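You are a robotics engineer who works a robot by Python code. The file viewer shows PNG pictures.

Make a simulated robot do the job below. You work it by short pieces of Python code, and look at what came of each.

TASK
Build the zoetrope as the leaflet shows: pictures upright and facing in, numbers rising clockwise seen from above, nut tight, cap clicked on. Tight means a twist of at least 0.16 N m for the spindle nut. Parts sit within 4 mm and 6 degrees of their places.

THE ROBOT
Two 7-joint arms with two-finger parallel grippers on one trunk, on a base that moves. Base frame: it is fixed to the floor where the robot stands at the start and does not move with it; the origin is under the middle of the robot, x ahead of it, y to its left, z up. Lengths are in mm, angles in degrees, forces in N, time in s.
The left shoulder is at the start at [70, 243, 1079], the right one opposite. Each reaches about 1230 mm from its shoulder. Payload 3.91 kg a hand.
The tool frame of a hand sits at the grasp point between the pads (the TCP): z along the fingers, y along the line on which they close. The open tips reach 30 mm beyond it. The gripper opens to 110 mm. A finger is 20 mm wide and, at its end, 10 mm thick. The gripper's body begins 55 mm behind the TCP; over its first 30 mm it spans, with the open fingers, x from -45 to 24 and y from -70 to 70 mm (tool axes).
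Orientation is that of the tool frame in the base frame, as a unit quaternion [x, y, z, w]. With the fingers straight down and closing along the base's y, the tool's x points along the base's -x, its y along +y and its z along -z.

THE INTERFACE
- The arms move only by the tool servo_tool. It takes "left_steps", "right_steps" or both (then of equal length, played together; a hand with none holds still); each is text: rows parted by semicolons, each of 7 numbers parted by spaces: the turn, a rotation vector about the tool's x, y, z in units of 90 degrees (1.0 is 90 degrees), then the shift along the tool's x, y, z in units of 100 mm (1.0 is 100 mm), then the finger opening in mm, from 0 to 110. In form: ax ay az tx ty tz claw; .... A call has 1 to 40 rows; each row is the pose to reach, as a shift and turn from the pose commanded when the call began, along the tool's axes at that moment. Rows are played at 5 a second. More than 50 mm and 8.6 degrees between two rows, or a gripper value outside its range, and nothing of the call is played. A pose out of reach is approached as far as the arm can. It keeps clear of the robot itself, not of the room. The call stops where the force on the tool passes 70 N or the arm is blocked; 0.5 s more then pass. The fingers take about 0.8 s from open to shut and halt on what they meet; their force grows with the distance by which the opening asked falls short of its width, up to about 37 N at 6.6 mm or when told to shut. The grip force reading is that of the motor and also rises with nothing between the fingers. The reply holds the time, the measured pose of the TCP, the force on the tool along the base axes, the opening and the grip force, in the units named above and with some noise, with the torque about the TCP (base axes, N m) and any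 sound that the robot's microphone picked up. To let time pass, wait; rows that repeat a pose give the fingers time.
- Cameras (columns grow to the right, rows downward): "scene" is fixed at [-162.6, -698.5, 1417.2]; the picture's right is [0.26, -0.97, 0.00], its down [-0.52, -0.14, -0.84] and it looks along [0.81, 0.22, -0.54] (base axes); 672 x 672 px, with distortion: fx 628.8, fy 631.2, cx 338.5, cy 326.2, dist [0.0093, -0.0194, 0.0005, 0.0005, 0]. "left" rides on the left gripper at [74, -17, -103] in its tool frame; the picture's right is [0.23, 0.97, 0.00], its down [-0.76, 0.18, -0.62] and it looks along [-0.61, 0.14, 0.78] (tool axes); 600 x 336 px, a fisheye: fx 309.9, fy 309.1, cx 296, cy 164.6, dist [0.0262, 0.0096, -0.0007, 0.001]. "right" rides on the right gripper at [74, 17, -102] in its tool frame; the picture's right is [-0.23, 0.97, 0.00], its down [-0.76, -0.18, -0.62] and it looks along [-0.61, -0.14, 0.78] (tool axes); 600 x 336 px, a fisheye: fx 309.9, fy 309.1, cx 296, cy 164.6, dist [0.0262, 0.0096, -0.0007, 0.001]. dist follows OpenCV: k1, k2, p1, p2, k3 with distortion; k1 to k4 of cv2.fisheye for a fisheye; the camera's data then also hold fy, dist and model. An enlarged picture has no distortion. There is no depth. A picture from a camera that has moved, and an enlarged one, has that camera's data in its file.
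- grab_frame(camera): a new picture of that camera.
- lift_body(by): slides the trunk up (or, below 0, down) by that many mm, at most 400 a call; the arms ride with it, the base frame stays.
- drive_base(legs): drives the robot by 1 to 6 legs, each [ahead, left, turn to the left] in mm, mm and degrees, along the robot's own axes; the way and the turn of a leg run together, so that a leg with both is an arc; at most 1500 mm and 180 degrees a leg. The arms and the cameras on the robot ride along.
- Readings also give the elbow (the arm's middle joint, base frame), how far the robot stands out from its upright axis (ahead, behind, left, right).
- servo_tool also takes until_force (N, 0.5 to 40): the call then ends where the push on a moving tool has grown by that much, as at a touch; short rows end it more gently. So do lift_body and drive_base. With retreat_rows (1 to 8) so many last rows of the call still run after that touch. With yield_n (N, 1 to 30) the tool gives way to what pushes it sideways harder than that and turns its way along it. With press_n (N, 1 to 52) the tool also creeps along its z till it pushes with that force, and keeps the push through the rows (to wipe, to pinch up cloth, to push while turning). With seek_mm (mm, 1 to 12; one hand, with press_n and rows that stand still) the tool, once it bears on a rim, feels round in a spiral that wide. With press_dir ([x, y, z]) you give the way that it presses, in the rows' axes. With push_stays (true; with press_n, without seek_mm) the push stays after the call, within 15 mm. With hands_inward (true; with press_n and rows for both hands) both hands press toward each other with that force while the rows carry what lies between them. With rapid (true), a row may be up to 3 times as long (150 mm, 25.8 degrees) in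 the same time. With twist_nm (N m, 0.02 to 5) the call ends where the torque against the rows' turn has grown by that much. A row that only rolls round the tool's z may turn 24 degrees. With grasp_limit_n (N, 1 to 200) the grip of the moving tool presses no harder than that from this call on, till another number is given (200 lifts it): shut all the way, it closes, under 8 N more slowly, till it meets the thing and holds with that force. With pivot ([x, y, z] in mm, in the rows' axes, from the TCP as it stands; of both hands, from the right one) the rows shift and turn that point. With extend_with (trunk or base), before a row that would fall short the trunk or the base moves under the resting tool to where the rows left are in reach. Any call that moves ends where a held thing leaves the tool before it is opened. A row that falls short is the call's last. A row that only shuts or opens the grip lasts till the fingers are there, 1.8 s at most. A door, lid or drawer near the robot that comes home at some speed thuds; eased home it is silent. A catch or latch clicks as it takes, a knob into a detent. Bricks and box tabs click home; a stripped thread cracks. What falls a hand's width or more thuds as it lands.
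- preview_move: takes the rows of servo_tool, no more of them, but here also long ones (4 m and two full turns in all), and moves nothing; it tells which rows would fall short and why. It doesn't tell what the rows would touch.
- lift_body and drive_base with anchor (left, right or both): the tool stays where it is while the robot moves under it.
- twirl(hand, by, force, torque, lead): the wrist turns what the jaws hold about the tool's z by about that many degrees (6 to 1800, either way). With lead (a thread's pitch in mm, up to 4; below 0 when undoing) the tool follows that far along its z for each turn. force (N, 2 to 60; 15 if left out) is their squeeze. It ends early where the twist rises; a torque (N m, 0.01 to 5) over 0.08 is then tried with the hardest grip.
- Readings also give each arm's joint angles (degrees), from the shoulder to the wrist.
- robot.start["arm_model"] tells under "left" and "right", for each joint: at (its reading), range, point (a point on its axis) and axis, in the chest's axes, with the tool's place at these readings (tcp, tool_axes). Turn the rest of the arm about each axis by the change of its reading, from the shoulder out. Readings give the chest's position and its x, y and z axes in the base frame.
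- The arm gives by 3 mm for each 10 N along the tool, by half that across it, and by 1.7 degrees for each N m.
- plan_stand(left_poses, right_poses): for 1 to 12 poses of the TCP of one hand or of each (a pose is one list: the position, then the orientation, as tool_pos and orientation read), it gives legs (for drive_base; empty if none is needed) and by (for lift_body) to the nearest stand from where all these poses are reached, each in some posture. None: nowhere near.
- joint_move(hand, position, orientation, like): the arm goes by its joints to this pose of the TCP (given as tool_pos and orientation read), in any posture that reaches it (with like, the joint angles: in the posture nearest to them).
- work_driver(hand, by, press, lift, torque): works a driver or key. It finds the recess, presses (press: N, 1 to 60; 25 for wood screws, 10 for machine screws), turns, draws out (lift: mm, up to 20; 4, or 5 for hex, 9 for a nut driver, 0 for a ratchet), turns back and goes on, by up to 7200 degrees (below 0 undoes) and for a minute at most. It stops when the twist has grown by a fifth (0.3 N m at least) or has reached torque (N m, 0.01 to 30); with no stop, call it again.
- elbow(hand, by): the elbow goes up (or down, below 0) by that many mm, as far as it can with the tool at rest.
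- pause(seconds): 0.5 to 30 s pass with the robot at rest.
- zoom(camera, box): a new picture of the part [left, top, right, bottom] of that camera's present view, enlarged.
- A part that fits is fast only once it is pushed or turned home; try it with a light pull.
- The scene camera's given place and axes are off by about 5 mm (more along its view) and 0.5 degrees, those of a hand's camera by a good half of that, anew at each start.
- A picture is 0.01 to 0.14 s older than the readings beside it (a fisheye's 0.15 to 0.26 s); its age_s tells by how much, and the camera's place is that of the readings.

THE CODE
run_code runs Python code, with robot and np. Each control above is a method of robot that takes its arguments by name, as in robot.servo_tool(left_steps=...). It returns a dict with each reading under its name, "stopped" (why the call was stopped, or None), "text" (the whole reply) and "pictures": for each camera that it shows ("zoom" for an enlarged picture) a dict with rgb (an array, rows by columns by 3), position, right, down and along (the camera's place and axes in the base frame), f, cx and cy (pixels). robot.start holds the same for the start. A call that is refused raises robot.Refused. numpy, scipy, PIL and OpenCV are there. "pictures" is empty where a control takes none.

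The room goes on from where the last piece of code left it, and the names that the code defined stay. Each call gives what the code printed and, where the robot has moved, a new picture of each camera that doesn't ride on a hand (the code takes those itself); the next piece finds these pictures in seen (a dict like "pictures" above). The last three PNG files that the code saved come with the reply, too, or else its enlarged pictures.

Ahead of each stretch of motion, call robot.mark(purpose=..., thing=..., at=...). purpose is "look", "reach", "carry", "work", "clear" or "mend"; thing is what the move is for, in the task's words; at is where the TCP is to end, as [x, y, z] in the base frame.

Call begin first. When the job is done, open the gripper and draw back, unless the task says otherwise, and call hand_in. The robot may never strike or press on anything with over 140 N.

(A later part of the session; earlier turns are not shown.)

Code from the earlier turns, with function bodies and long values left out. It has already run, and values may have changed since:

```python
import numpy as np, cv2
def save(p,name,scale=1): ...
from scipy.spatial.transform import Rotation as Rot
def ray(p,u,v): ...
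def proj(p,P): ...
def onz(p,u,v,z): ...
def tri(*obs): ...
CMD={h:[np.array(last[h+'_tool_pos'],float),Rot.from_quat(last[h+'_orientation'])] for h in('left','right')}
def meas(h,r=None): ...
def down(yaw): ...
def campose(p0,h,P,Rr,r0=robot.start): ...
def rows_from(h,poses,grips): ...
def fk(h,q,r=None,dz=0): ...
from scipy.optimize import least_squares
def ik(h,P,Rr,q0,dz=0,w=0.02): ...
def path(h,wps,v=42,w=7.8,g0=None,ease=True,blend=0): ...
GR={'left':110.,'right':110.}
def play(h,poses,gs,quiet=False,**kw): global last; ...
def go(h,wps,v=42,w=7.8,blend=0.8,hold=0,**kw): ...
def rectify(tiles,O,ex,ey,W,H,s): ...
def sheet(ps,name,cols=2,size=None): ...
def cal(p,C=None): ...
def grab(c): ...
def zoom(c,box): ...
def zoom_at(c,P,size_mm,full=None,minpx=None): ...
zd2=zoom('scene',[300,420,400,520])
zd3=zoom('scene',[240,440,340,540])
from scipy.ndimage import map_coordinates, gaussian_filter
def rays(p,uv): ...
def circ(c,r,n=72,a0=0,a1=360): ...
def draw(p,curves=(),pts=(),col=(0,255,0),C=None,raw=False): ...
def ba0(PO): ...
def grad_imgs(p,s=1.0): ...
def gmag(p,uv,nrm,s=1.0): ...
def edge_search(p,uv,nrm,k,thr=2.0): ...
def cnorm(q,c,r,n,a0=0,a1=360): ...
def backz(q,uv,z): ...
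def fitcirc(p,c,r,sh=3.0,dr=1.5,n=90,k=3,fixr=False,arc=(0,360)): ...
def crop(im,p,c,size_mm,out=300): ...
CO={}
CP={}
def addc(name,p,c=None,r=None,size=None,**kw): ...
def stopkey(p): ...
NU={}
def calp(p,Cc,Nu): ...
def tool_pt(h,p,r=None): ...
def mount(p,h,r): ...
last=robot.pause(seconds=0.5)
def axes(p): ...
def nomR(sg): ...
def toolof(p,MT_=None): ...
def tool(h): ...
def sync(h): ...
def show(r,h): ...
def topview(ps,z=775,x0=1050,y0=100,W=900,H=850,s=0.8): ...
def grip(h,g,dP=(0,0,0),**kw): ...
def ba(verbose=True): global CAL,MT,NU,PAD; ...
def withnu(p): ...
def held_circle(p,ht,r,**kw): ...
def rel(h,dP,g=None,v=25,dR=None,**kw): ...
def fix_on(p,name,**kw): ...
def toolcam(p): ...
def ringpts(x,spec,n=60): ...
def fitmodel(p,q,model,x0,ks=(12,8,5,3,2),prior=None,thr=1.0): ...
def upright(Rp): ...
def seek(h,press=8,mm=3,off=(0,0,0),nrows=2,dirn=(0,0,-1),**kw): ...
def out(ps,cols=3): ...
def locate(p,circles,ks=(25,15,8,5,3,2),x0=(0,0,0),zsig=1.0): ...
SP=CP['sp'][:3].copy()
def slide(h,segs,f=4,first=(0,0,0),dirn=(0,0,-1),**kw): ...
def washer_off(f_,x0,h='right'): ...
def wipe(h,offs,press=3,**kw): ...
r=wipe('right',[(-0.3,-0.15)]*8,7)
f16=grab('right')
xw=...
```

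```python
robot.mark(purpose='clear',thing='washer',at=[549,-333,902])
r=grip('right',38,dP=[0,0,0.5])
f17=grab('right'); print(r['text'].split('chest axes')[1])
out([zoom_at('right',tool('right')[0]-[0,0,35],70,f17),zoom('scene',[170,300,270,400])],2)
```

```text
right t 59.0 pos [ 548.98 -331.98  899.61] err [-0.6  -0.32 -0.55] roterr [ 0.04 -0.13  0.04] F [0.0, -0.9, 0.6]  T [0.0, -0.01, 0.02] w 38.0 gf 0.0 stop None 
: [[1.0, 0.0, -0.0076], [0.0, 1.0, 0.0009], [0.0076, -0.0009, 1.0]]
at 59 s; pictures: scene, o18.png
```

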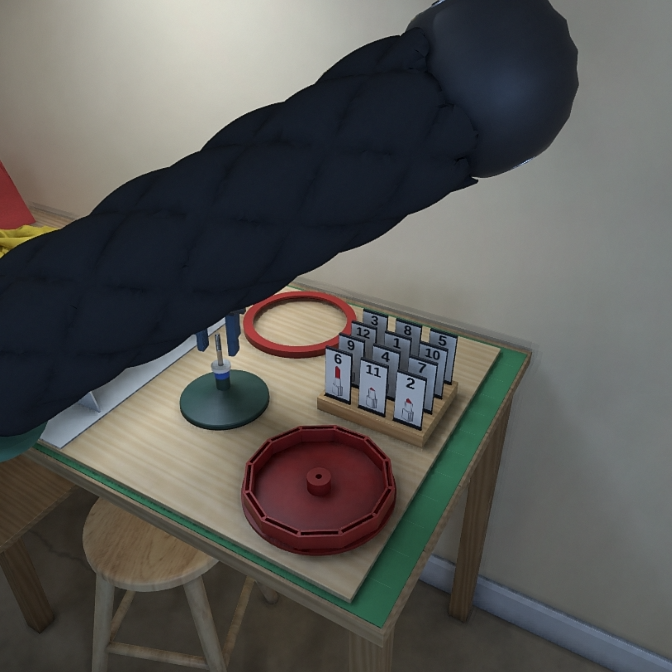

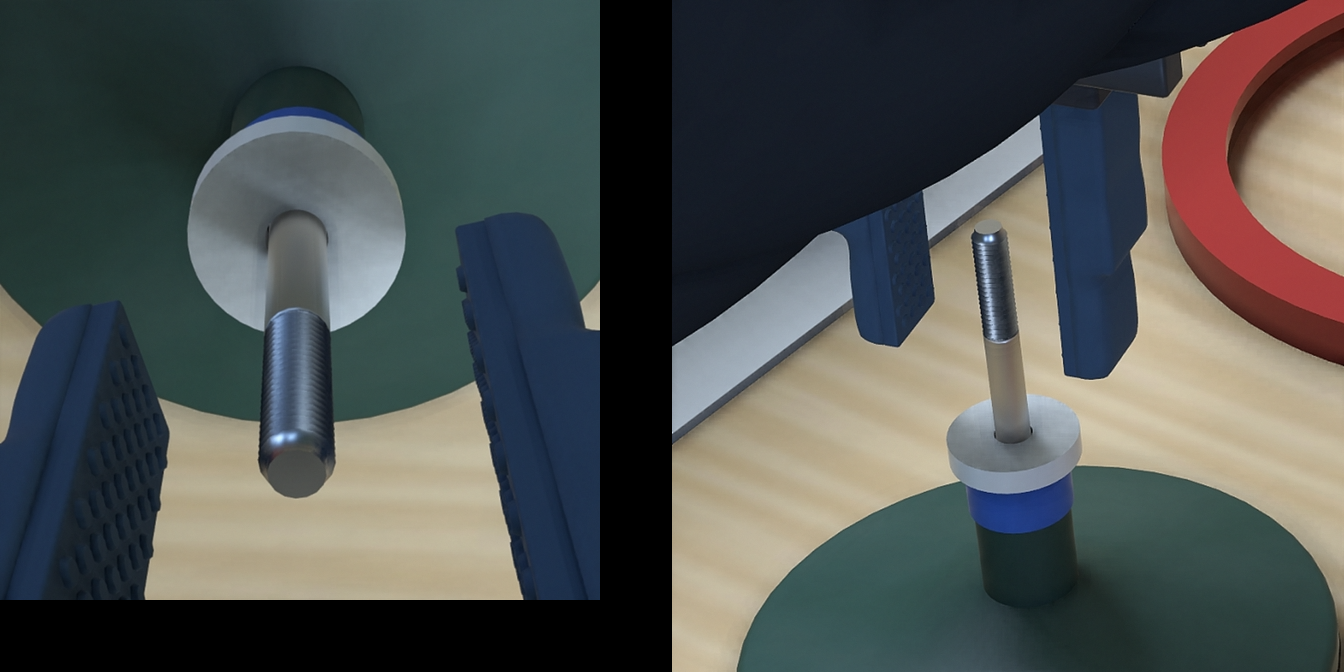

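```python
def blendsync(h,k=0.5):
    P,Rr=tool(h); P0,R0=CMD[h]
    CMD[h]=[P0+k*(P-P0),Rot.from_rotvec(k*(Rr*R0.inv()).as_rotvec())*R0]
blendsync('right'); P0_,R0_=CMD['right']
zd4=zoom('scene',[230,405,410,585])
T=np.array([*CP['hub'][:2],812.])
robot.mark(purpose='reach',thing='drum',at=T.tolist())
r=go('right',[(P0_+[0,0,55],down(0),44,28),([470,-440,960],down(0),50),(T+[0,0,90],down(0),50),(T+[0,0,60],down(0),50,22)],blend=1)
print(r['right_joint angles'],r['right_elbow'])
f18=grab('right'); z18=zoom_at('right',CP['hub'][:3],55,f18); z18a=zoom('right',[110,0,310,200]); z18b=zoom('right',[290,0,490,200])
addc('hub',z18)
out([f18,z18,z18a,z18b,zd4],3)
```

```text
right t 63.1 pos [ 407.76 -527.26  870.67] err [ 0.32  2.15 -1.33] roterr [-0.24  0.02  0.32] F [0.6, 0.4, -0.1]  T [0.01, 0.01, 0.01] w 50.2 gf 0.1 stop None 
[24.0, 116.0, -41.0, 138.8, 95.3, -62.8, 33.1] [8.2, -738.8, 1288.1]
hub right [ 407.7  -527.02  798.49] 15.82 (0.025, 89)
at 63 s; pictures: scene, o19.png
```

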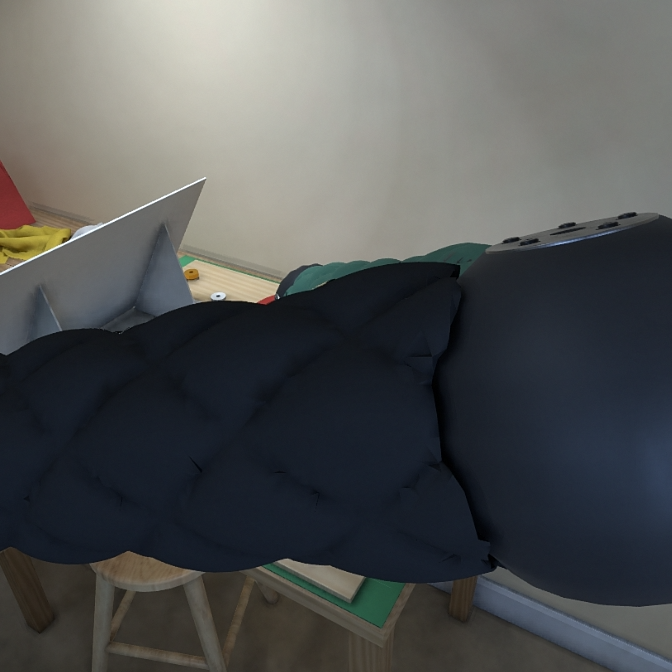

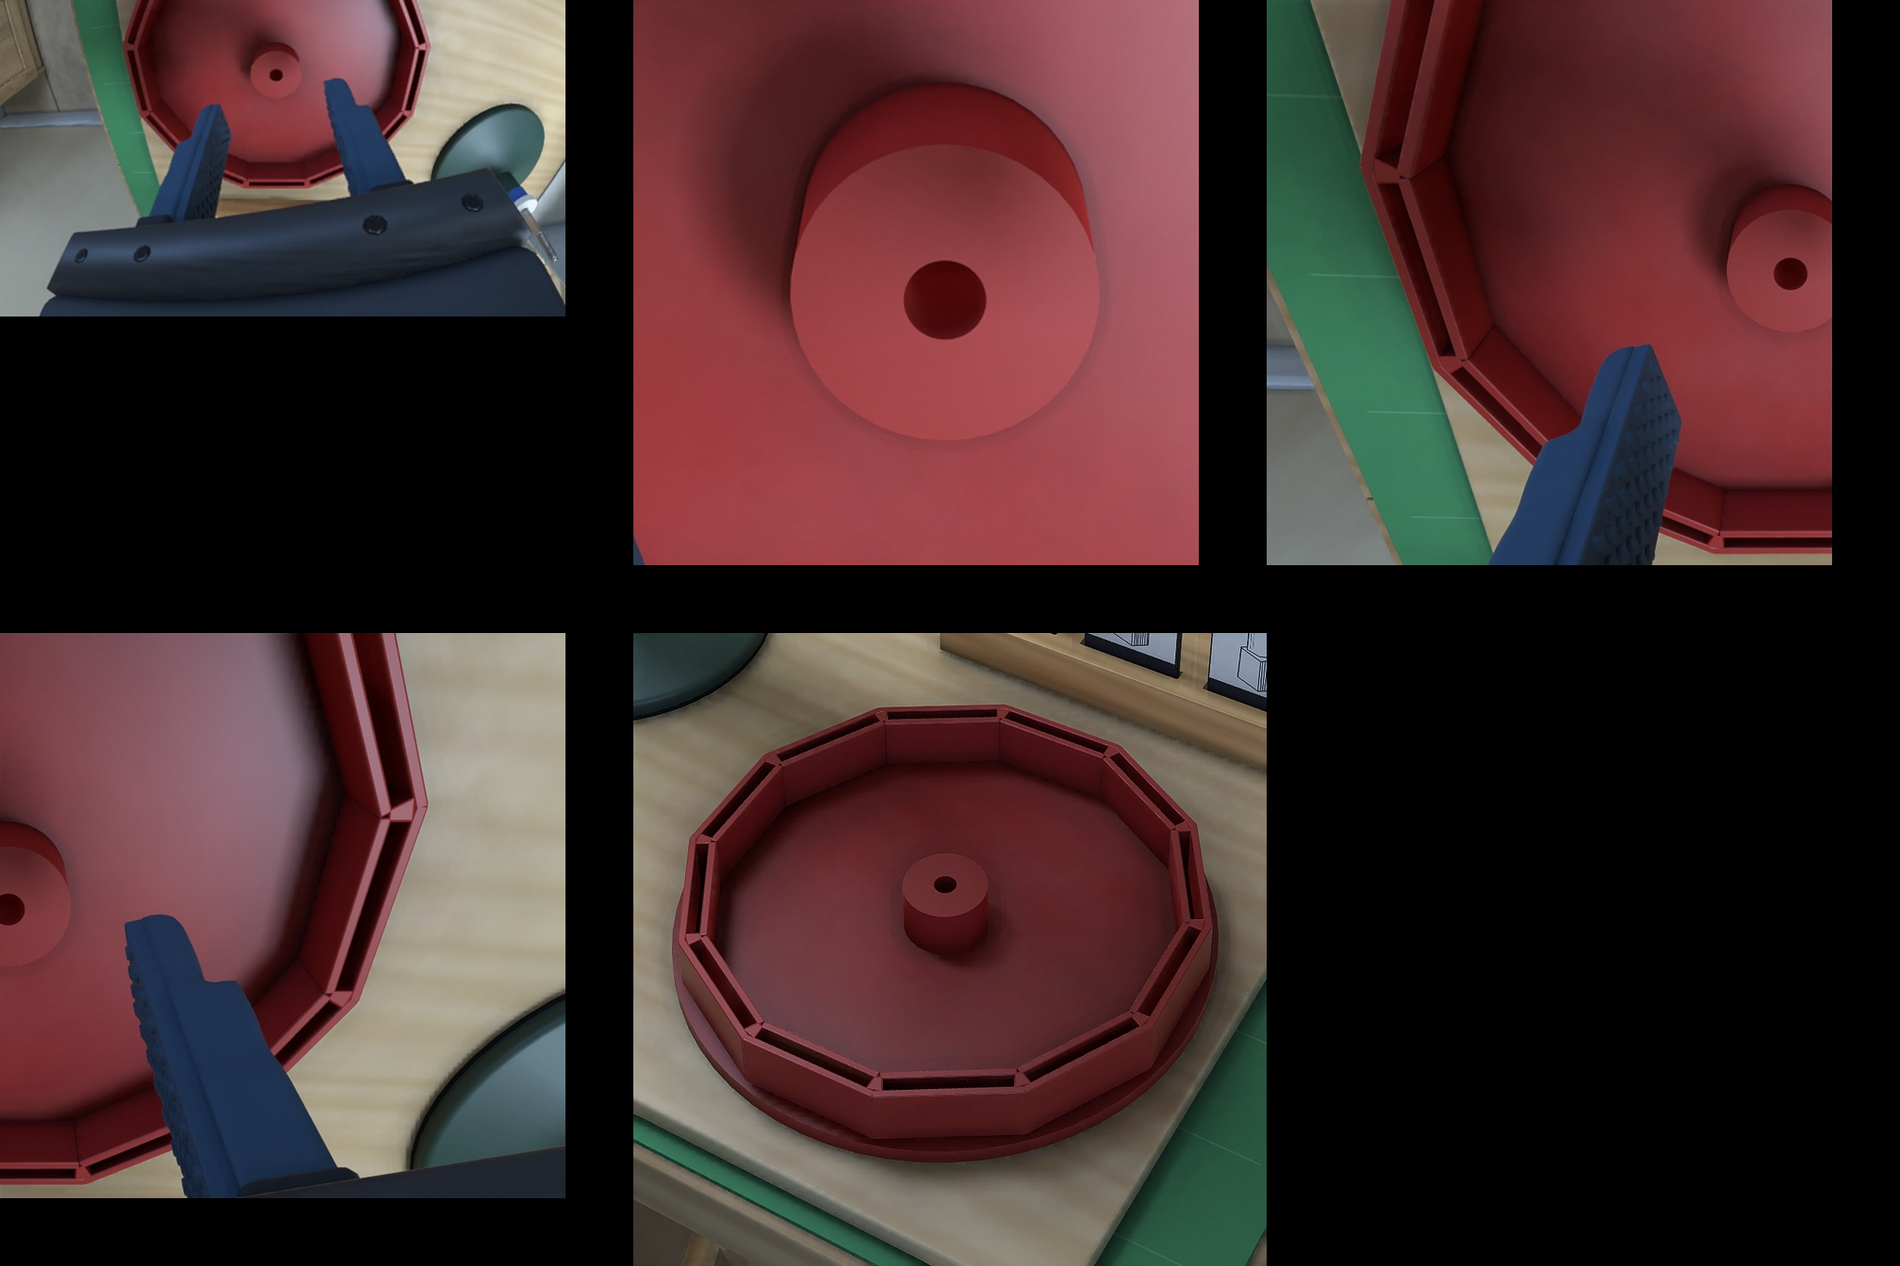

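```python
zsp=zoom_at('right',SP,25,f18)
ba(False); print(CP['hub'],CP['sp'],NU[stopkey(z18)])
def seg(p0,p1,n):
    t=np.linspace(0,1,n)[:,None]; P1=np.array(p0)+(np.array(p1)-np.array(p0))*t; d=np.array(p1,float)-p0; return P1,P1+d/np.linalg.norm(d)*.05
def drum_edges(c,th,g,ks=range(12),nl=8,which=('a1','a2','e'),Rm=None):
    a1,a2,hl,a0,a3=g[:5]; Ps=[]
    for k in ks:
        t_=np.radians(th+30*k); u=np.array([np.cos(t_),np.sin(t_),0]); t=np.array([-u[1],u[0],0])
        for nm,a_ in(('a1',a1),('a2',a2),('a0',a0),('a3',a3)):
            if nm in which: Ps.append(seg(a_*u-(hl-3)*t,a_*u+(hl-3)*t,nl))
        if 'e' in which:
            for s_ in(-1,1): Ps.append(seg((a1+1.2)*u+s_*hl*t,(a2-1.2)*u+s_*hl*t,3))
    A1=np.vstack([p[0] for p in Ps]); A2=np.vstack([p[1] for p in Ps])
    if Rm is not None: A1=Rm.apply(A1); A2=Rm.apply(A2)
    return A1+np.array(c),A2+np.array(c)
def fitmulti(pqs,model,x0,ks=(8,5,3,2),prior=None,thr=1.5,mask=None):
    x=np.array(x0,float)
    for k in ks:
        P1,P2=model(x); dat=[]
        for p,q in pqs:
            uv=proj(q,P1); t=proj(q,P2)-uv; nr=np.c_[t[:,1],-t[:,0]]; nr/=np.linalg.norm(nr,axis=1,keepdims=True)
            H,W=p['rgb'].shape[:2]; vis=(uv[:,0]>k)&(uv[:,0]<W-k)&(uv[:,1]>k)&(uv[:,1]<H-k)&((P1-q['position'])@q['along']>10)
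            if mask is not None: vis&=mask(p,q,P1,uv)
            if vis.sum()==0: continue
            E,ok=edge_search(p,uv[vis],nr[vis],k,thr); idx=np.where(vis)[0][ok]; dat.append((q,idx,E[ok],nr[idx]))
        def f(y):
            M=model(y)[0]; r_=np.concatenate([((proj(q,M[idx])-E)*nr).sum(1) for q,idx,E,nr in dat if len(idx)])
            return r_ if prior is None else np.r_[r_,prior(y)]
        s=least_squares(f,x,loss='cauchy',f_scale=max(.6,k/4)); x=s.x
    N=sum(len(d[1]) for d in dat); r_=s.fun[:N]; inl=np.abs(r_)<1.2
    return x,(round(float(np.sqrt(np.mean(r_[inl]**2))),2),int(inl.sum()),N)
def redmask(p,q,P1,uv):
    im=gaussian_filter(p['rgb'].astype(np.float32),(3,3,0)); H,W=im.shape[:2]
    c=im[np.clip(uv[:,1].astype(int),0,H-1),np.clip(uv[:,0].astype(int),0,W-1)]; return c[:,0]>1.25*c[:,2]
cb=cal(withnu(z18b))
for nm,(p,u,v) in dict(a=(cb,392*600/565,(820-633)*600/565),b=(cb,413*600/565,(820-633)*600/565),c=(cb,334*600/565,(992-633)*600/565),d=(cb,352*600/565,(992-633)*600/565)).items():
    for zt_ in (796,798.5):
        W=onz(p,u,v,zt_)-CP['hub'][:3]; print(nm,zt_,np.hypot(W[0],W[1]).round(1),np.degrees(np.arctan2(W[1],W[0])).round(1))
W=onz(cal(zd4),(880-633)*672/633,(1078-633)*672/633,798.5)-CP['hub'][:3]; print(np.hypot(W[0],W[1]),np.degrees(np.arctan2(W[1],W[0])))
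```

```text
[ 407.89 -528.62  797.75   15.92] [ 548.38 -333.25  897.81    2.96] [-1.34  0.23 -0.11 -0.01 -0.05 -0.01]
a 796 94.0 90.4
a 798.5 92.9 91.0
b 796 98.9 89.7
b 798.5 97.7 90.3
c 796 94.4 61.9
c 798.5 92.8 62.5
d 796 99.3 62.7
d 798.5 97.6 63.3
91.2855533740105 -177.5721339147157
at 63 s; pictures: 234_zoom.png
```

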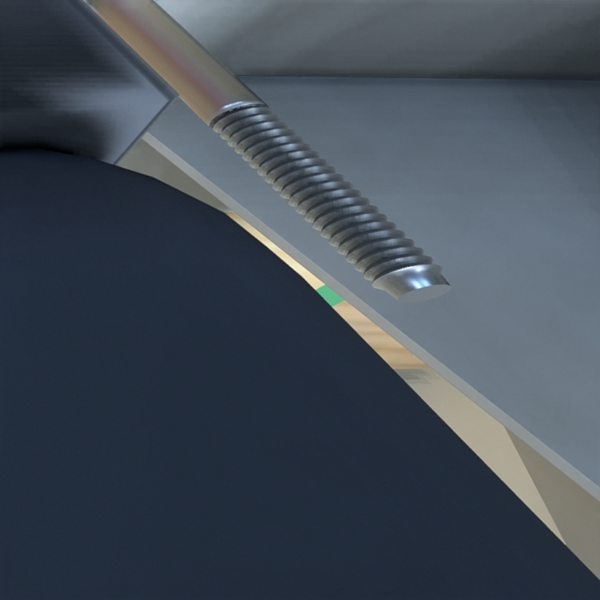

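```python
addc('sp',zsp,sh=3,dr=.2); ba(False); print(CP['hub'],CP['sp'],NU[stopkey(z18)])
pqs=[(p,cal(withnu(p))) for p in(z18a,z18b,zd4,zd2,zd3)]
hubc=CP['hub'][:3].copy()
mod=lambda x:drum_edges(x[:3],x[3],[x[4],x[5],x[6],87,98])
xd,q_=fitmulti(pqs,mod,[*hubc[:2],798.2,16.7,90,95,22.8],ks=(5,4,3,2),mask=redmask); print(xd,q_)
zz1=zoom('right',[395,15,470,90]); zz2=zoom('right',[255,160,330,235]); zz3=zoom('right',[115,70,190,145])
pqs+=[(p,cal(withnu(p))) for p in(zz1,zz2,zz3)]
xd,q_=fitmulti(pqs,mod,xd,ks=(5,4,3,2),mask=redmask); print(xd,q_)
out([draw(q,[mod(xd)[0]],raw=True) for p,q in pqs[2:]],3)
```

```text
sp right [ 542.76 -337.29  897.81] 2.31 (0.117, 46)
[ 407.56 -529.05  798.36   15.95] [ 548.84 -333.27  897.45    2.94] [-2.37  0.39 -1.27 -0.07  0.09  0.08]
[ 407.31 -529.09  800.57   17.06   89.27   94.06   22.29] (0.42, 578, 631)
[ 407.37 -529.08  800.54   17.05   89.29   94.08   22.3 ] (0.47, 635, 683)
at 63 s; pictures: o20.png
```

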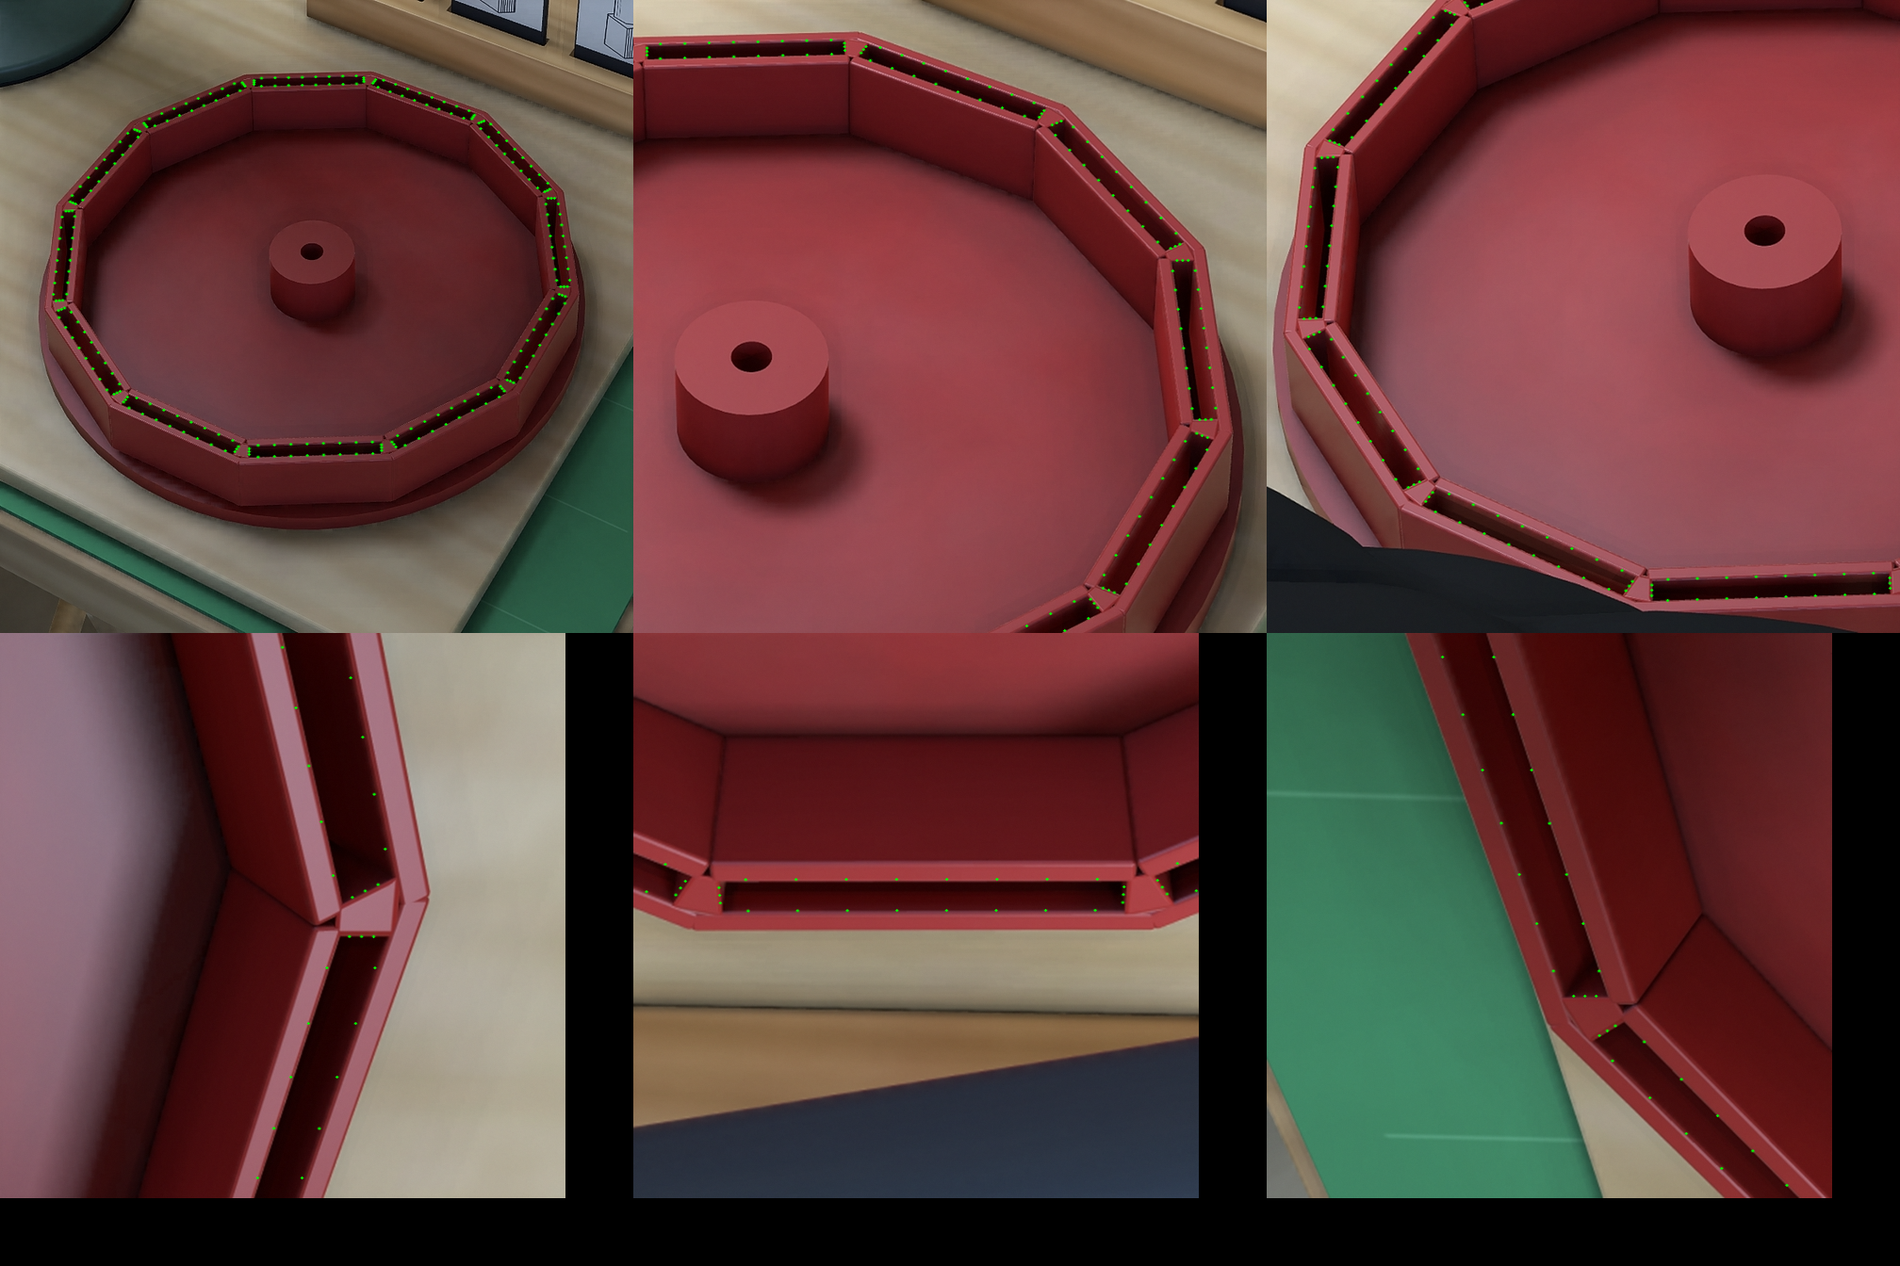

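```python
CO['sp'].pop(); ba(False)
pqs=[(p,cal(withnu(p))) for p,q in pqs]
xd,q_=fitmulti(pqs,mod,xd,ks=(5,4,3,2),mask=redmask); print(xd,q_,CP['hub'],CP['sp']); SP=CP['sp'][:3].copy(); ZB=CP['boss'][2]
DG=np.r_[xd[4:7],xd[4]-2.8,xd[5]+2.8]; DZ=xd[2]-CP['hub'][2]
q=cal(withnu(z18)); xx,q_=fitmodel(z18,q,lambda x:(circ([*CP['hub'][:2],x[0]],15.92,16,130,200),circ([*CP['hub'][:2],x[0]],15.92,16,130.1,200.1)),[778],ks=(12,6,3)); print('floor',xx,q_)
P,Rr=toolof(withnu(z18)); d=np.array([*CP['hub'][:2],max(xx[0]+33,811)])-P; print(d)
r=rel('right',d,g=44,v=22)
r=grip('right',0)
f19=grab('right'); P,Rr=toolof(f19); z19=zoom_at('right',CP['hub'][:3],55,f19)
spech=[(15.92,0,0,360),(4.2,0,0,360)]
xh,q_=fitmodel(z19,toolcam(z19),lambda x:ringpts(x,spech),[0,0,P[2]-CP['hub'][2],0,0],ks=(30,20,12,8,5,3,2)); print(xh,q_)
out([draw(toolcam(z19),[ringpts(xh,spech)[0]],raw=True),f19],2)
```

```text
[ 407.82 -528.66  799.74   17.05   89.34   94.18   22.29] (0.45, 675, 716) [ 407.89 -528.62  797.75   15.92] [ 548.38 -333.25  897.81    2.96]
floor [778.] (0.6, 15, 16)
[  0.32   0.08 -59.93]
right t 64.4 pos [ 407.33 -528.96  810.3 ] err [-0.44  0.37 -1.77] roterr [-0.08  0.2  -0.36] F [1.2, -0.1, -0.5]  T [0.0, 0.01, 0.03] w 44.5 gf 0.2 stop None 
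right t 65.4 pos [ 407.32 -529.47  810.82] err [-0.44 -0.14 -1.25] roterr [ 0.11 -0.25  0.3 ] F [0.9, 0.1, 0.2] [0.24, 0.16, 0.96] T [-0.07, -0.27, 0.06] w 30.7 gf 37.0 stop None 
[ 0.34  0.02 12.1   0.13  0.41] (0.42, 107, 120)
at 65 s; pictures: scene, o21.png
```

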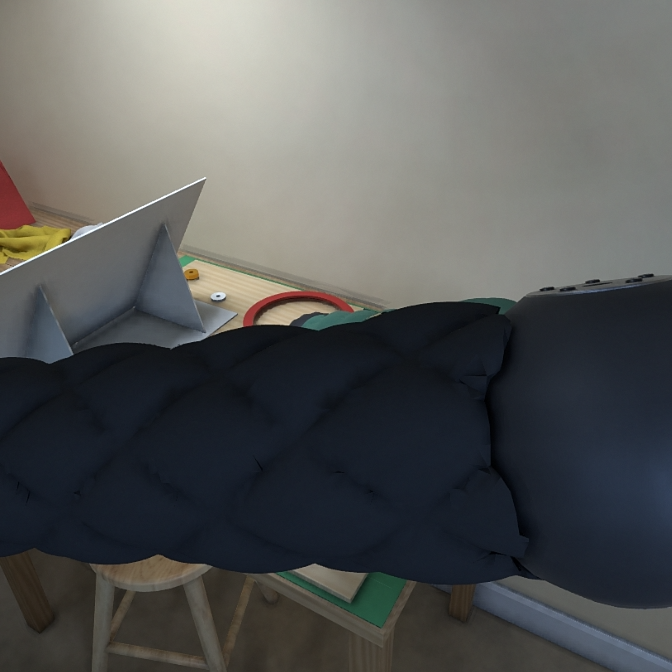

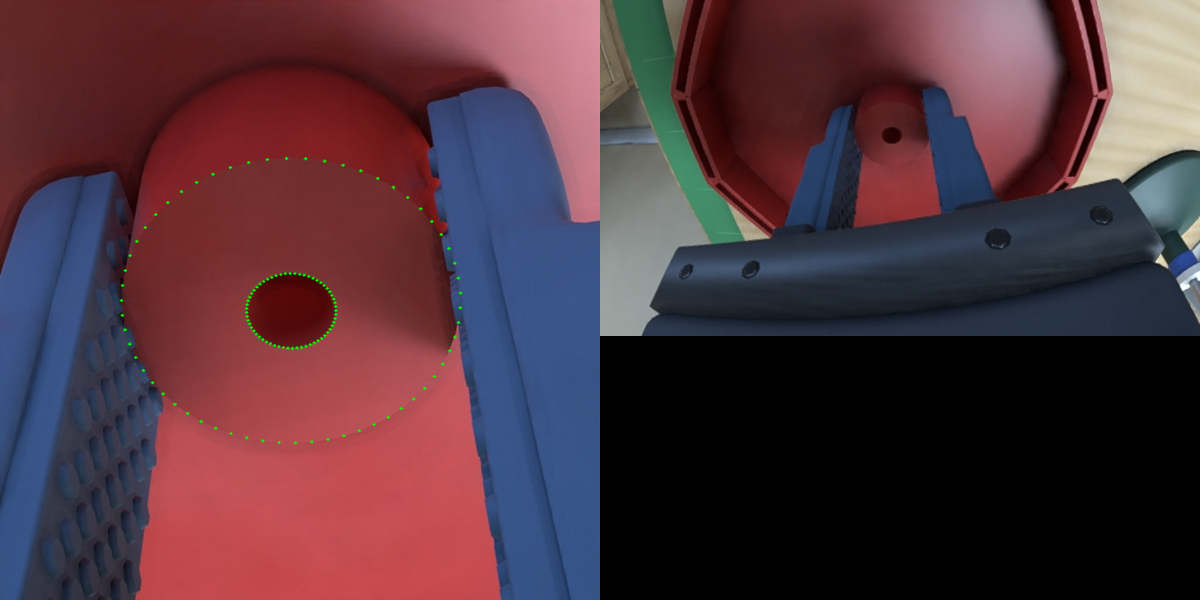

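```python
blendsync('right',.4); P0_=CMD['right'][0]
T=np.array([SP[0]+.3,SP[1],SP[2]+38.6+6])
robot.mark(purpose='carry',thing='drum',at=[T[0],T[1],880])
r=go('right',[(P0_+[0,0,40],down(0),0,22),(P0_+[10,20,150],down(0),0,35),(T+[-15,-20,35],down(0),0,35),(T+[0,0,22],down(0),0,20),(T,down(0),0,12)],blend=1)
print(r['right_joint angles'],r['right_elbow'],r['right_tool_pos'])
f20=grab('right'); fs=grab('scene'); zs20=zoom('scene',[130,270,310,450])
out([f20,zs20],2)
```

```text
right t 67.4 pos [ 429.07 -491.8   958.04] err [-119.61 -158.55   15.63] roterr [-0.21 -0.42 -0.22] F [0.1, 0.7, 0.7]  T [-0.03, 0.01, -0.02] w 0.1 gf 28.5 stop stopped in row 8 (right hand): the held thing left the tool; the commanded pose is now the measured one ['stopped in row 8 (right hand): the held thing left the tool; the commanded pose is now the measured one']
[24.4, 115.2, -26.9, 138.9, 104.7, -72.4, 35.9] [11.1, -739.9, 1288.4] [428.5, -491.0, 956.4]
at 67 s; pictures: scene, o22.png
```

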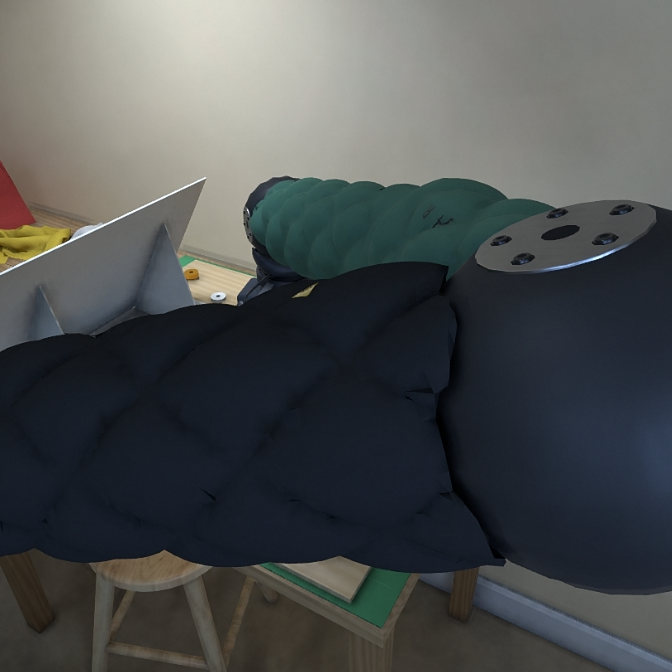

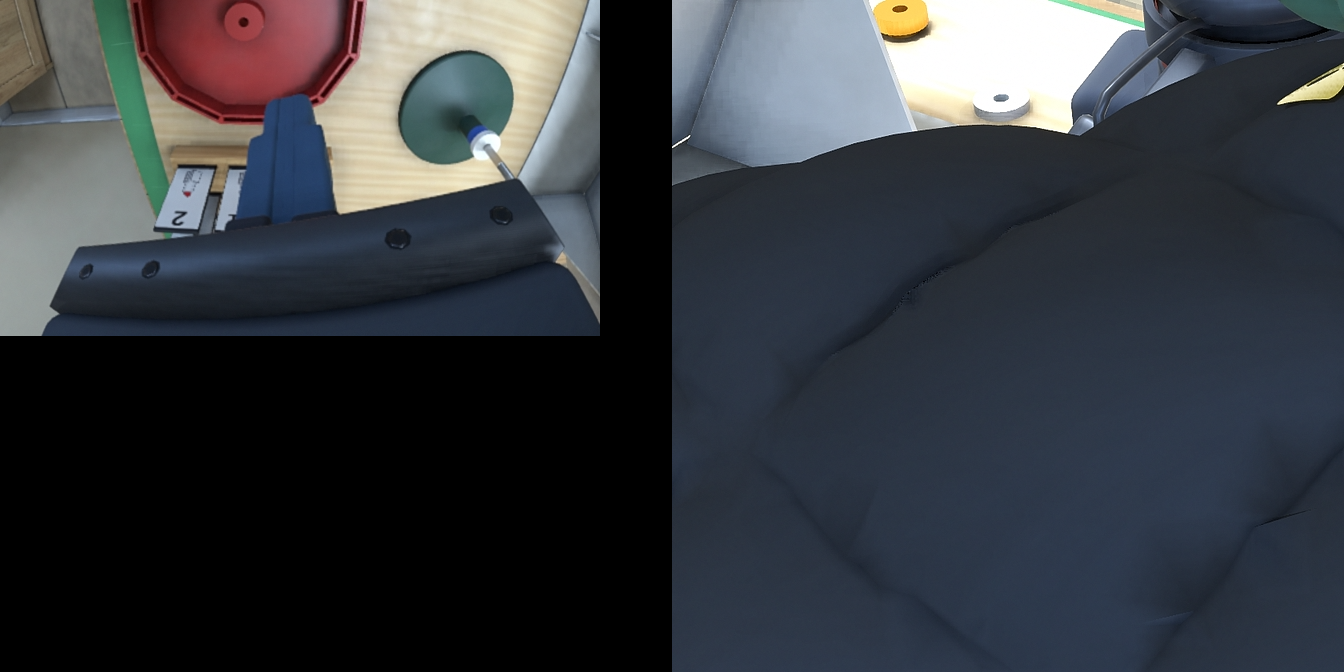

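```python
print(r['text']); sync('right')
z20=zoom('right',[130,0,370,130]); z20h=zoom('right',[213,0,273,60])
c_,r_,E,q_=fitcirc(z20h,onz(cal(f20),243,21,797.75),15.92,sh=3,dr=.5); print(c_,r_,q_)
xd2,q_=fitmulti([(z20,cal(z20))],lambda x:drum_edges(x[:3],x[3],DG),[*c_[:2],799.7,17],ks=(8,5,3,2),mask=redmask); print(xd2,q_)
out([draw(z20,[drum_edges(xd2[:3],xd2[3],DG)[0]]),z20h,zoom('right',[140,130,340,250])])
```

```text
time_s: 67.4
left_tool_pos: [464.0, 102.3, 1259.3]
left_orientation: [0.067, 0.972, -0.208, -0.084]
left_wrist_force: [-0.1, 0.7, 1.4]
left_torque: [-0.04, -0.03, 0.01]
left_width: 110.0
left_grip_force: 0.0
left_joint angles: [103.7, 46.8, -59.0, 123.8, -44.6, 93.3, -97.1]
left_elbow: [446.3, 610.8, 1189.0]
right_tool_pos: [428.5, -491.0, 956.4]
right_orientation: [0.002, 1.0, 0.0, 0.002]
right_wrist_force: [0.1, 0.7, 0.7]
right_torque: [-0.03, 0.01, -0.02]
right_width: 0.1
right_grip_force: 28.5
right_joint angles: [24.4, 115.2, -26.9, 138.9, 104.7, -72.4, 35.9]
right_elbow: [11.1, -739.9, 1288.4]
right joints allow a turn about the tool's z of: [150.0, -210.0]
trunk travel left (down, up): [-524.0, 416.0]
robot x, y, heading: [0.6, -0.4, -0.0]
stands out: [567.0, 270.0, 706.0, 839.0]
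chest position: [4.8, -2.1, 1078.7]
chest axes: [[1.0, 0.0009, -0.0043], [-0.0009, 1.0, 0.0015], [0.0043, -0.0015, 1.0]]
stopped in row 8 (right hand): the held thing left the tool; the commanded pose is now the measured one
[ 405.12 -527.37  797.75] 16.18928299730726 (0.026, 89)
[ 404.57 -526.49  803.77   16.5 ] (0.67, 93, 124)
at 67 s; pictures: o23.png
```

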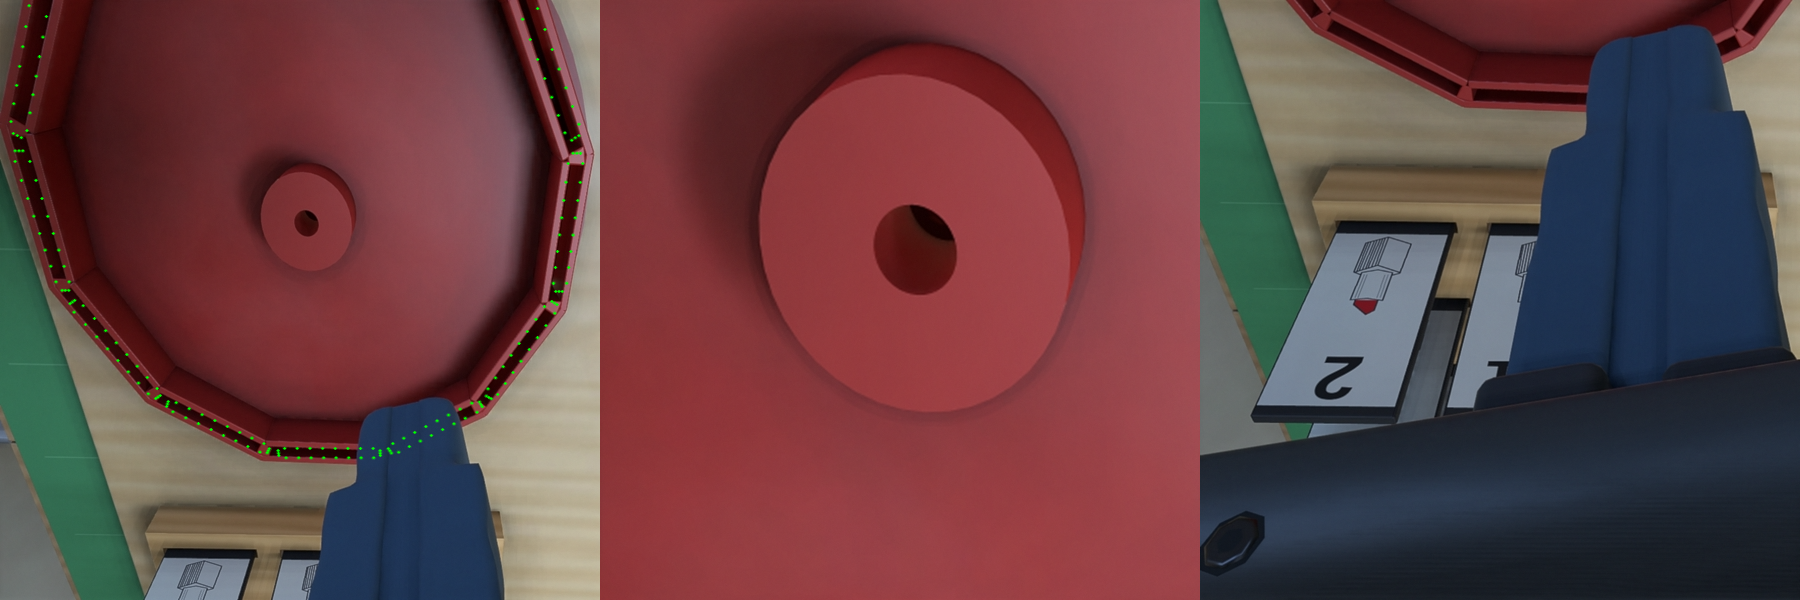

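```python
T=np.array([406.5,-527.8,811.])
robot.mark(purpose='mend',thing='drum',at=T.tolist())
r=go('right',[(T+[0,0,70],down(0),48,30),(T+[0,0,30],down(0),48,20)],blend=1)
f21=grab('right'); P,Rr=toolof(f21); z21=zoom_at('right',[406.5,-527.8,797.75],55,f21)
c_,r_,E,q_=fitcirc(z21,[406.5,-527.8,797.75],15.92,sh=4,dr=.4); print(c_,r_,q_)
d=np.array([c_[0],c_[1],811])-P
r=rel('right',d,g=42,v=15)
r=grip('right',0); print(r['right_tool_pos'],r['right_joint angles'])
def hubfit(x0):
    f_=grab('right'); P,Rr=toolof(f_); z_=zoom_at('right',P+Rr.apply(x0[:3]),55,f_)
    xh,q_=fitmodel(z_,toolcam(z_),lambda x:ringpts(x,spech),x0,ks=(30,20,12,8,5,3,2)); print('hub in tool',xh,q_); return xh,z_,f_
xh,zh1,_=hubfit(np.array([0,0,13,0,0.]))
r=slide('right',[(8,1.5)],f=10,dirn=(0,0,1))
xh,zh2,f22=hubfit(xh)
out([zh1,zh2,f22])
```

```text
right t 69.2 pos [ 405.64 -528.14  839.2 ] err [-0.86 -0.34 -1.8 ] roterr [ 0.07 -0.07 -0.25] F [0.5, 0.5, -0.4]  T [-0.02, 0.02, 0.01] w 48.1 gf 0.0 stop None 
[ 405.8  -524.92  797.75] 15.888707899524949 (0.028, 79)
right t 71.1 pos [ 408.2  -524.7   810.91] err [ 1.54 -0.12 -1.89] roterr [-0.3   0.25  0.14] F [0.4, 0.7, 0.4]  T [0.02, 0.03, 0.04] w 42.1 gf 0.0 stop None 
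right t 72.0 pos [ 407.95 -525.34  811.42] err [ 1.29 -0.76 -1.38] roterr [-0.17  0.21  0.09] F [0.0, 0.4, -0.4] [-0.18, 0.0, 0.06] T [0.03, 0.0, 0.0] w 30.6 gf 37.2 stop None 
[409.4, -525.5, 809.9] [19.6, 111.8, -43.4, 138.3, 87.6, -60.1, 37.2]
hub in tool [-0.4  -0.04 13.29 -0.04 -0.12] (0.42, 108, 120)
went 7.6 of 8.0 right t 73.7 pos [ 407.4  -525.06  818.78] err [ 0.74 -0.47 -2.02] roterr [-0.07  0.29  0.09] F [0.5, 0.0, -2.4]  T [0.0, 0.06, 0.0] w 30.6 gf 37.0 stop  
hub in tool [-0.35 -0.01 13.2  -0.11 -0.07] (0.4, 109, 120)
at 74 s; pictures: scene, o24.png
```

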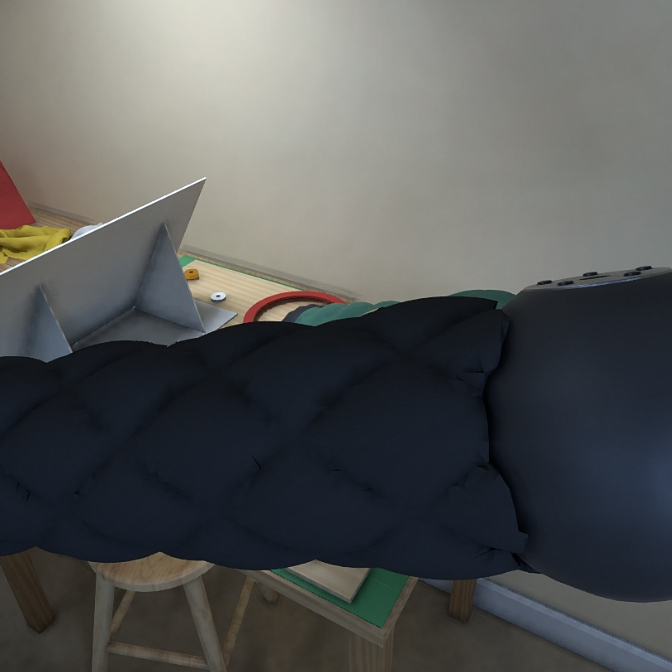

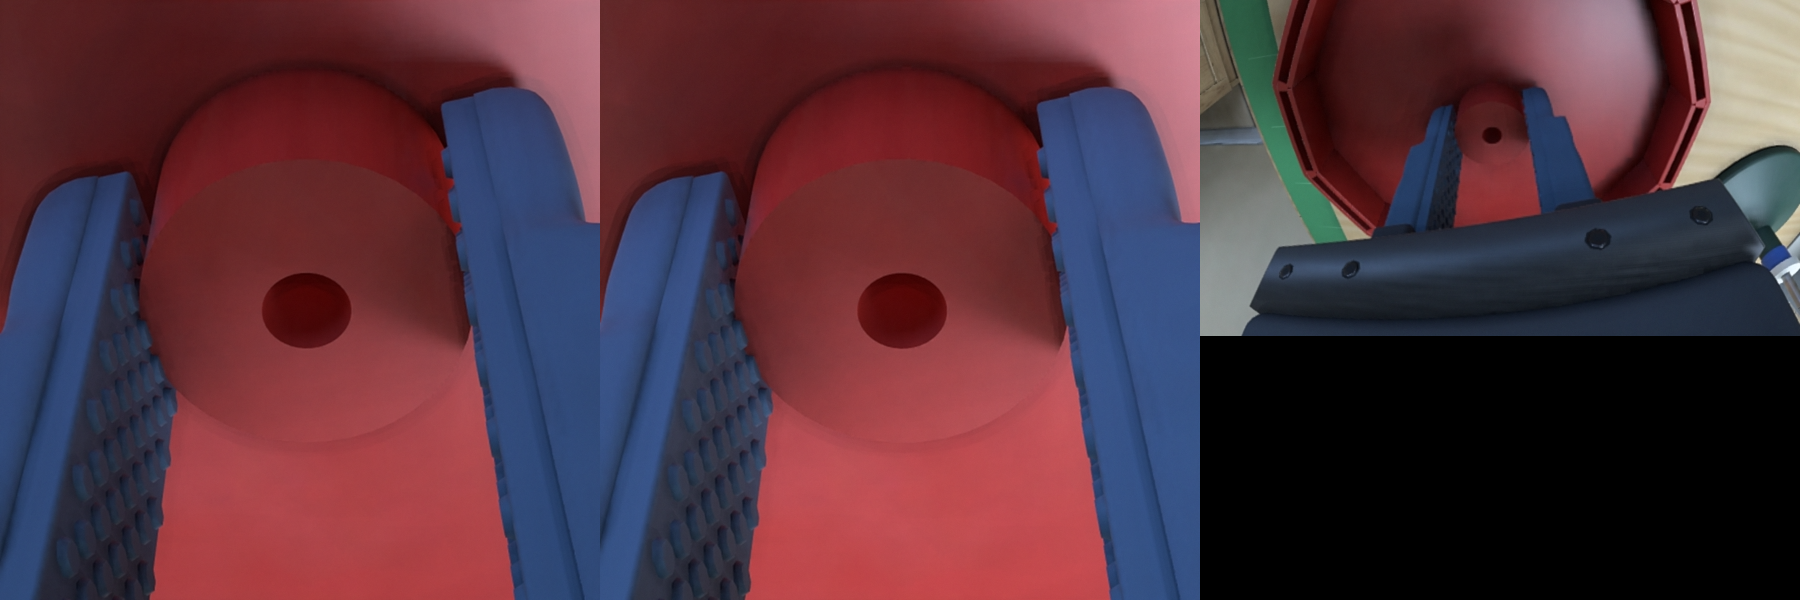

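```python
blendsync('right',.5); P0_=CMD['right'][0]
T=np.array([SP[0]-.3,SP[1],SP[2]+39.7+6])
robot.mark(purpose='carry',thing='drum',at=[T[0],T[1],881])
r=go('right',[(P0_+[0,0,20],down(0),0,10),(P0_+[3,10,135],down(0),0,16)],blend=1)
xh2,zh2,f22=hubfit(xh)
if r['stopped'] is None and abs(xh2[2]-xh[2])<1:
    r=go('right',[(T+[-20,-28,25],down(0),0,20),(T+[0,0,20],down(0),0,14),(T,down(0),0,8)],blend=1)
    xh,zh2,f22=hubfit(xh)
print(r['right_joint angles'],r['right_elbow'],r['right_tool_pos'])
fs=grab('scene'); zs20=zoom('scene',[130,270,310,450])
out([f22,zs20],2)
```

```text
right t 76.4 pos [ 411.1  -514.39  954.36] err [ 1.07  0.44 -0.43] roterr [-0.06  0.23  0.06] F [-0.3, 0.3, -2.5]  T [0.01, 0.03, -0.01] w 30.6 gf 37.3 stop None 
hub in tool [-0.31 -0.   13.11 -0.07  0.03] (0.37, 111, 120)
right t 80.0 pos [ 549.74 -335.43  942.84] err [ 1.66 -2.19 -0.66] roterr [-0.12  0.02 -0.06] F [-0.3, -0.1, -2.6]  T [-0.01, -0.01, -0.01] w 30.6 gf 37.2 stop None 
hub in tool [-0.36 -0.01 13.23  0.03 -0.11] (0.38, 112, 120)
[-27.1, 124.9, 22.8, 133.2, 107.7, -63.0, 54.2] [246.3, -676.9, 1348.4] [549.7, -333.9, 941.9]
at 80 s; pictures: scene, o25.png
```

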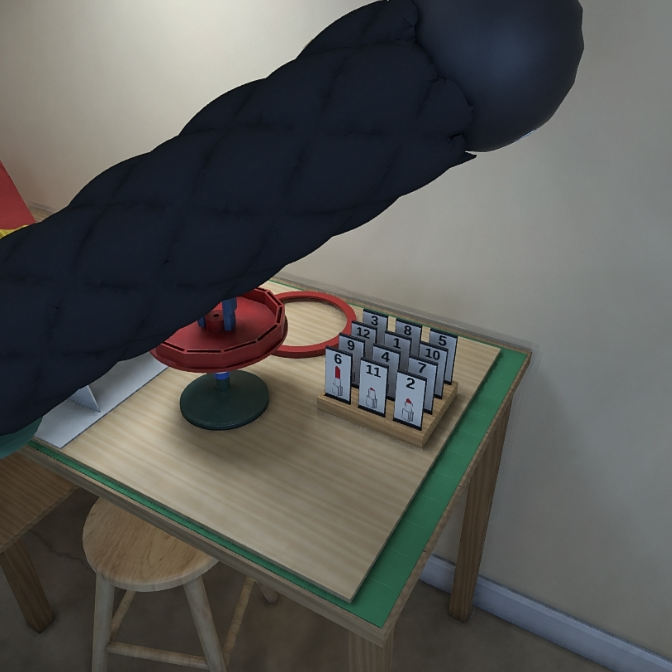

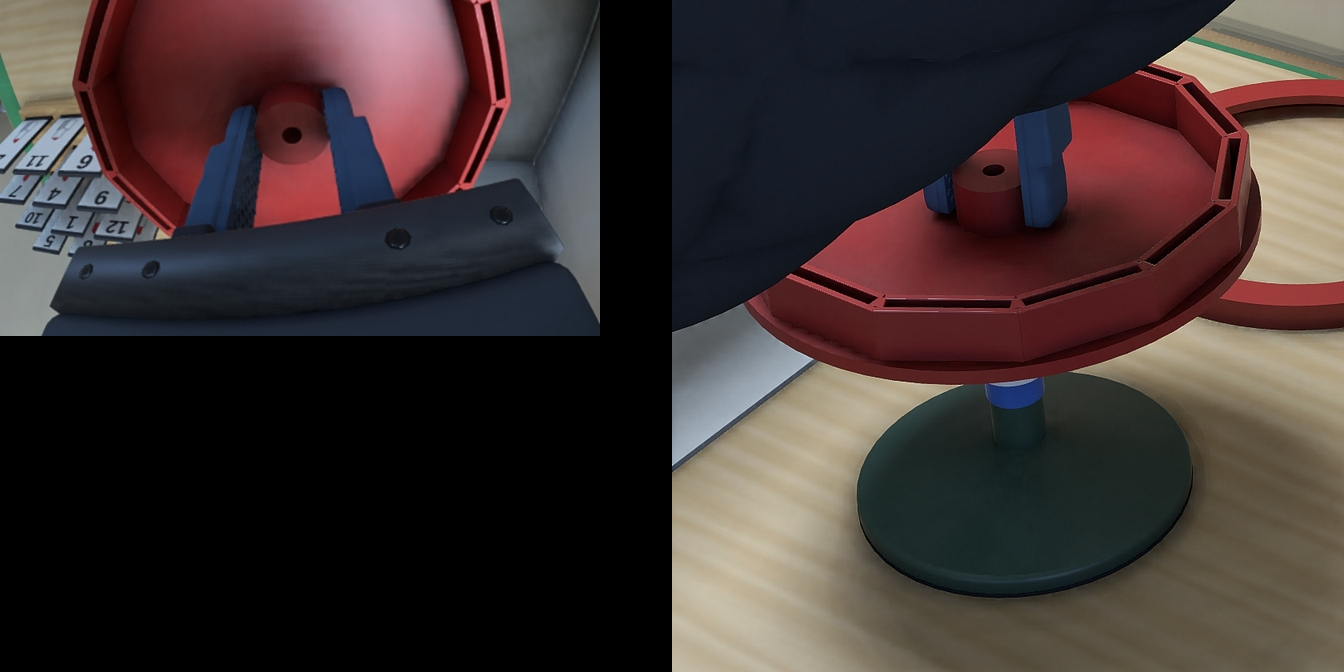

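```python
zh=zoom_at('scene',[549,-334,930],100,fs); fl=grab('left'); zl=zoom_at('left',[549,-334,905],240,fl)
print(fitcirc(zh,[549.5,-334.7,929.6],4.2,sh=2,dr=.2)[:2],fitcirc(zh,[549.5,-334.7,929.6],15.92,sh=2,dr=.2)[:2])
xs_,q_=fitmulti([(zs20,cal(zs20))],lambda x:drum_edges(x[:3],x[3],DG),[549.5,-334.7,931.6,16.5],ks=(5,3,2),mask=redmask); print(xs_,q_)
out([draw(zh,[circ([*SP[:2],929.6],4.2,24)]),draw(zl,[drum_edges(xs_[:3],xs_[3],DG)[0],circ(SP,2.96,12),circ([*SP[:2],ZB+20],15,24)])],2)
```

```text
(array([ 548.59, -335.16,  929.6 ]), np.float64(4.210759394321378)) (array([ 548.59, -335.26,  929.6 ]), np.float64(16.003750720726142))
[ 546.99 -335.7   932.36   16.75] (0.65, 90, 121)
at 80 s; pictures: o26.png
```

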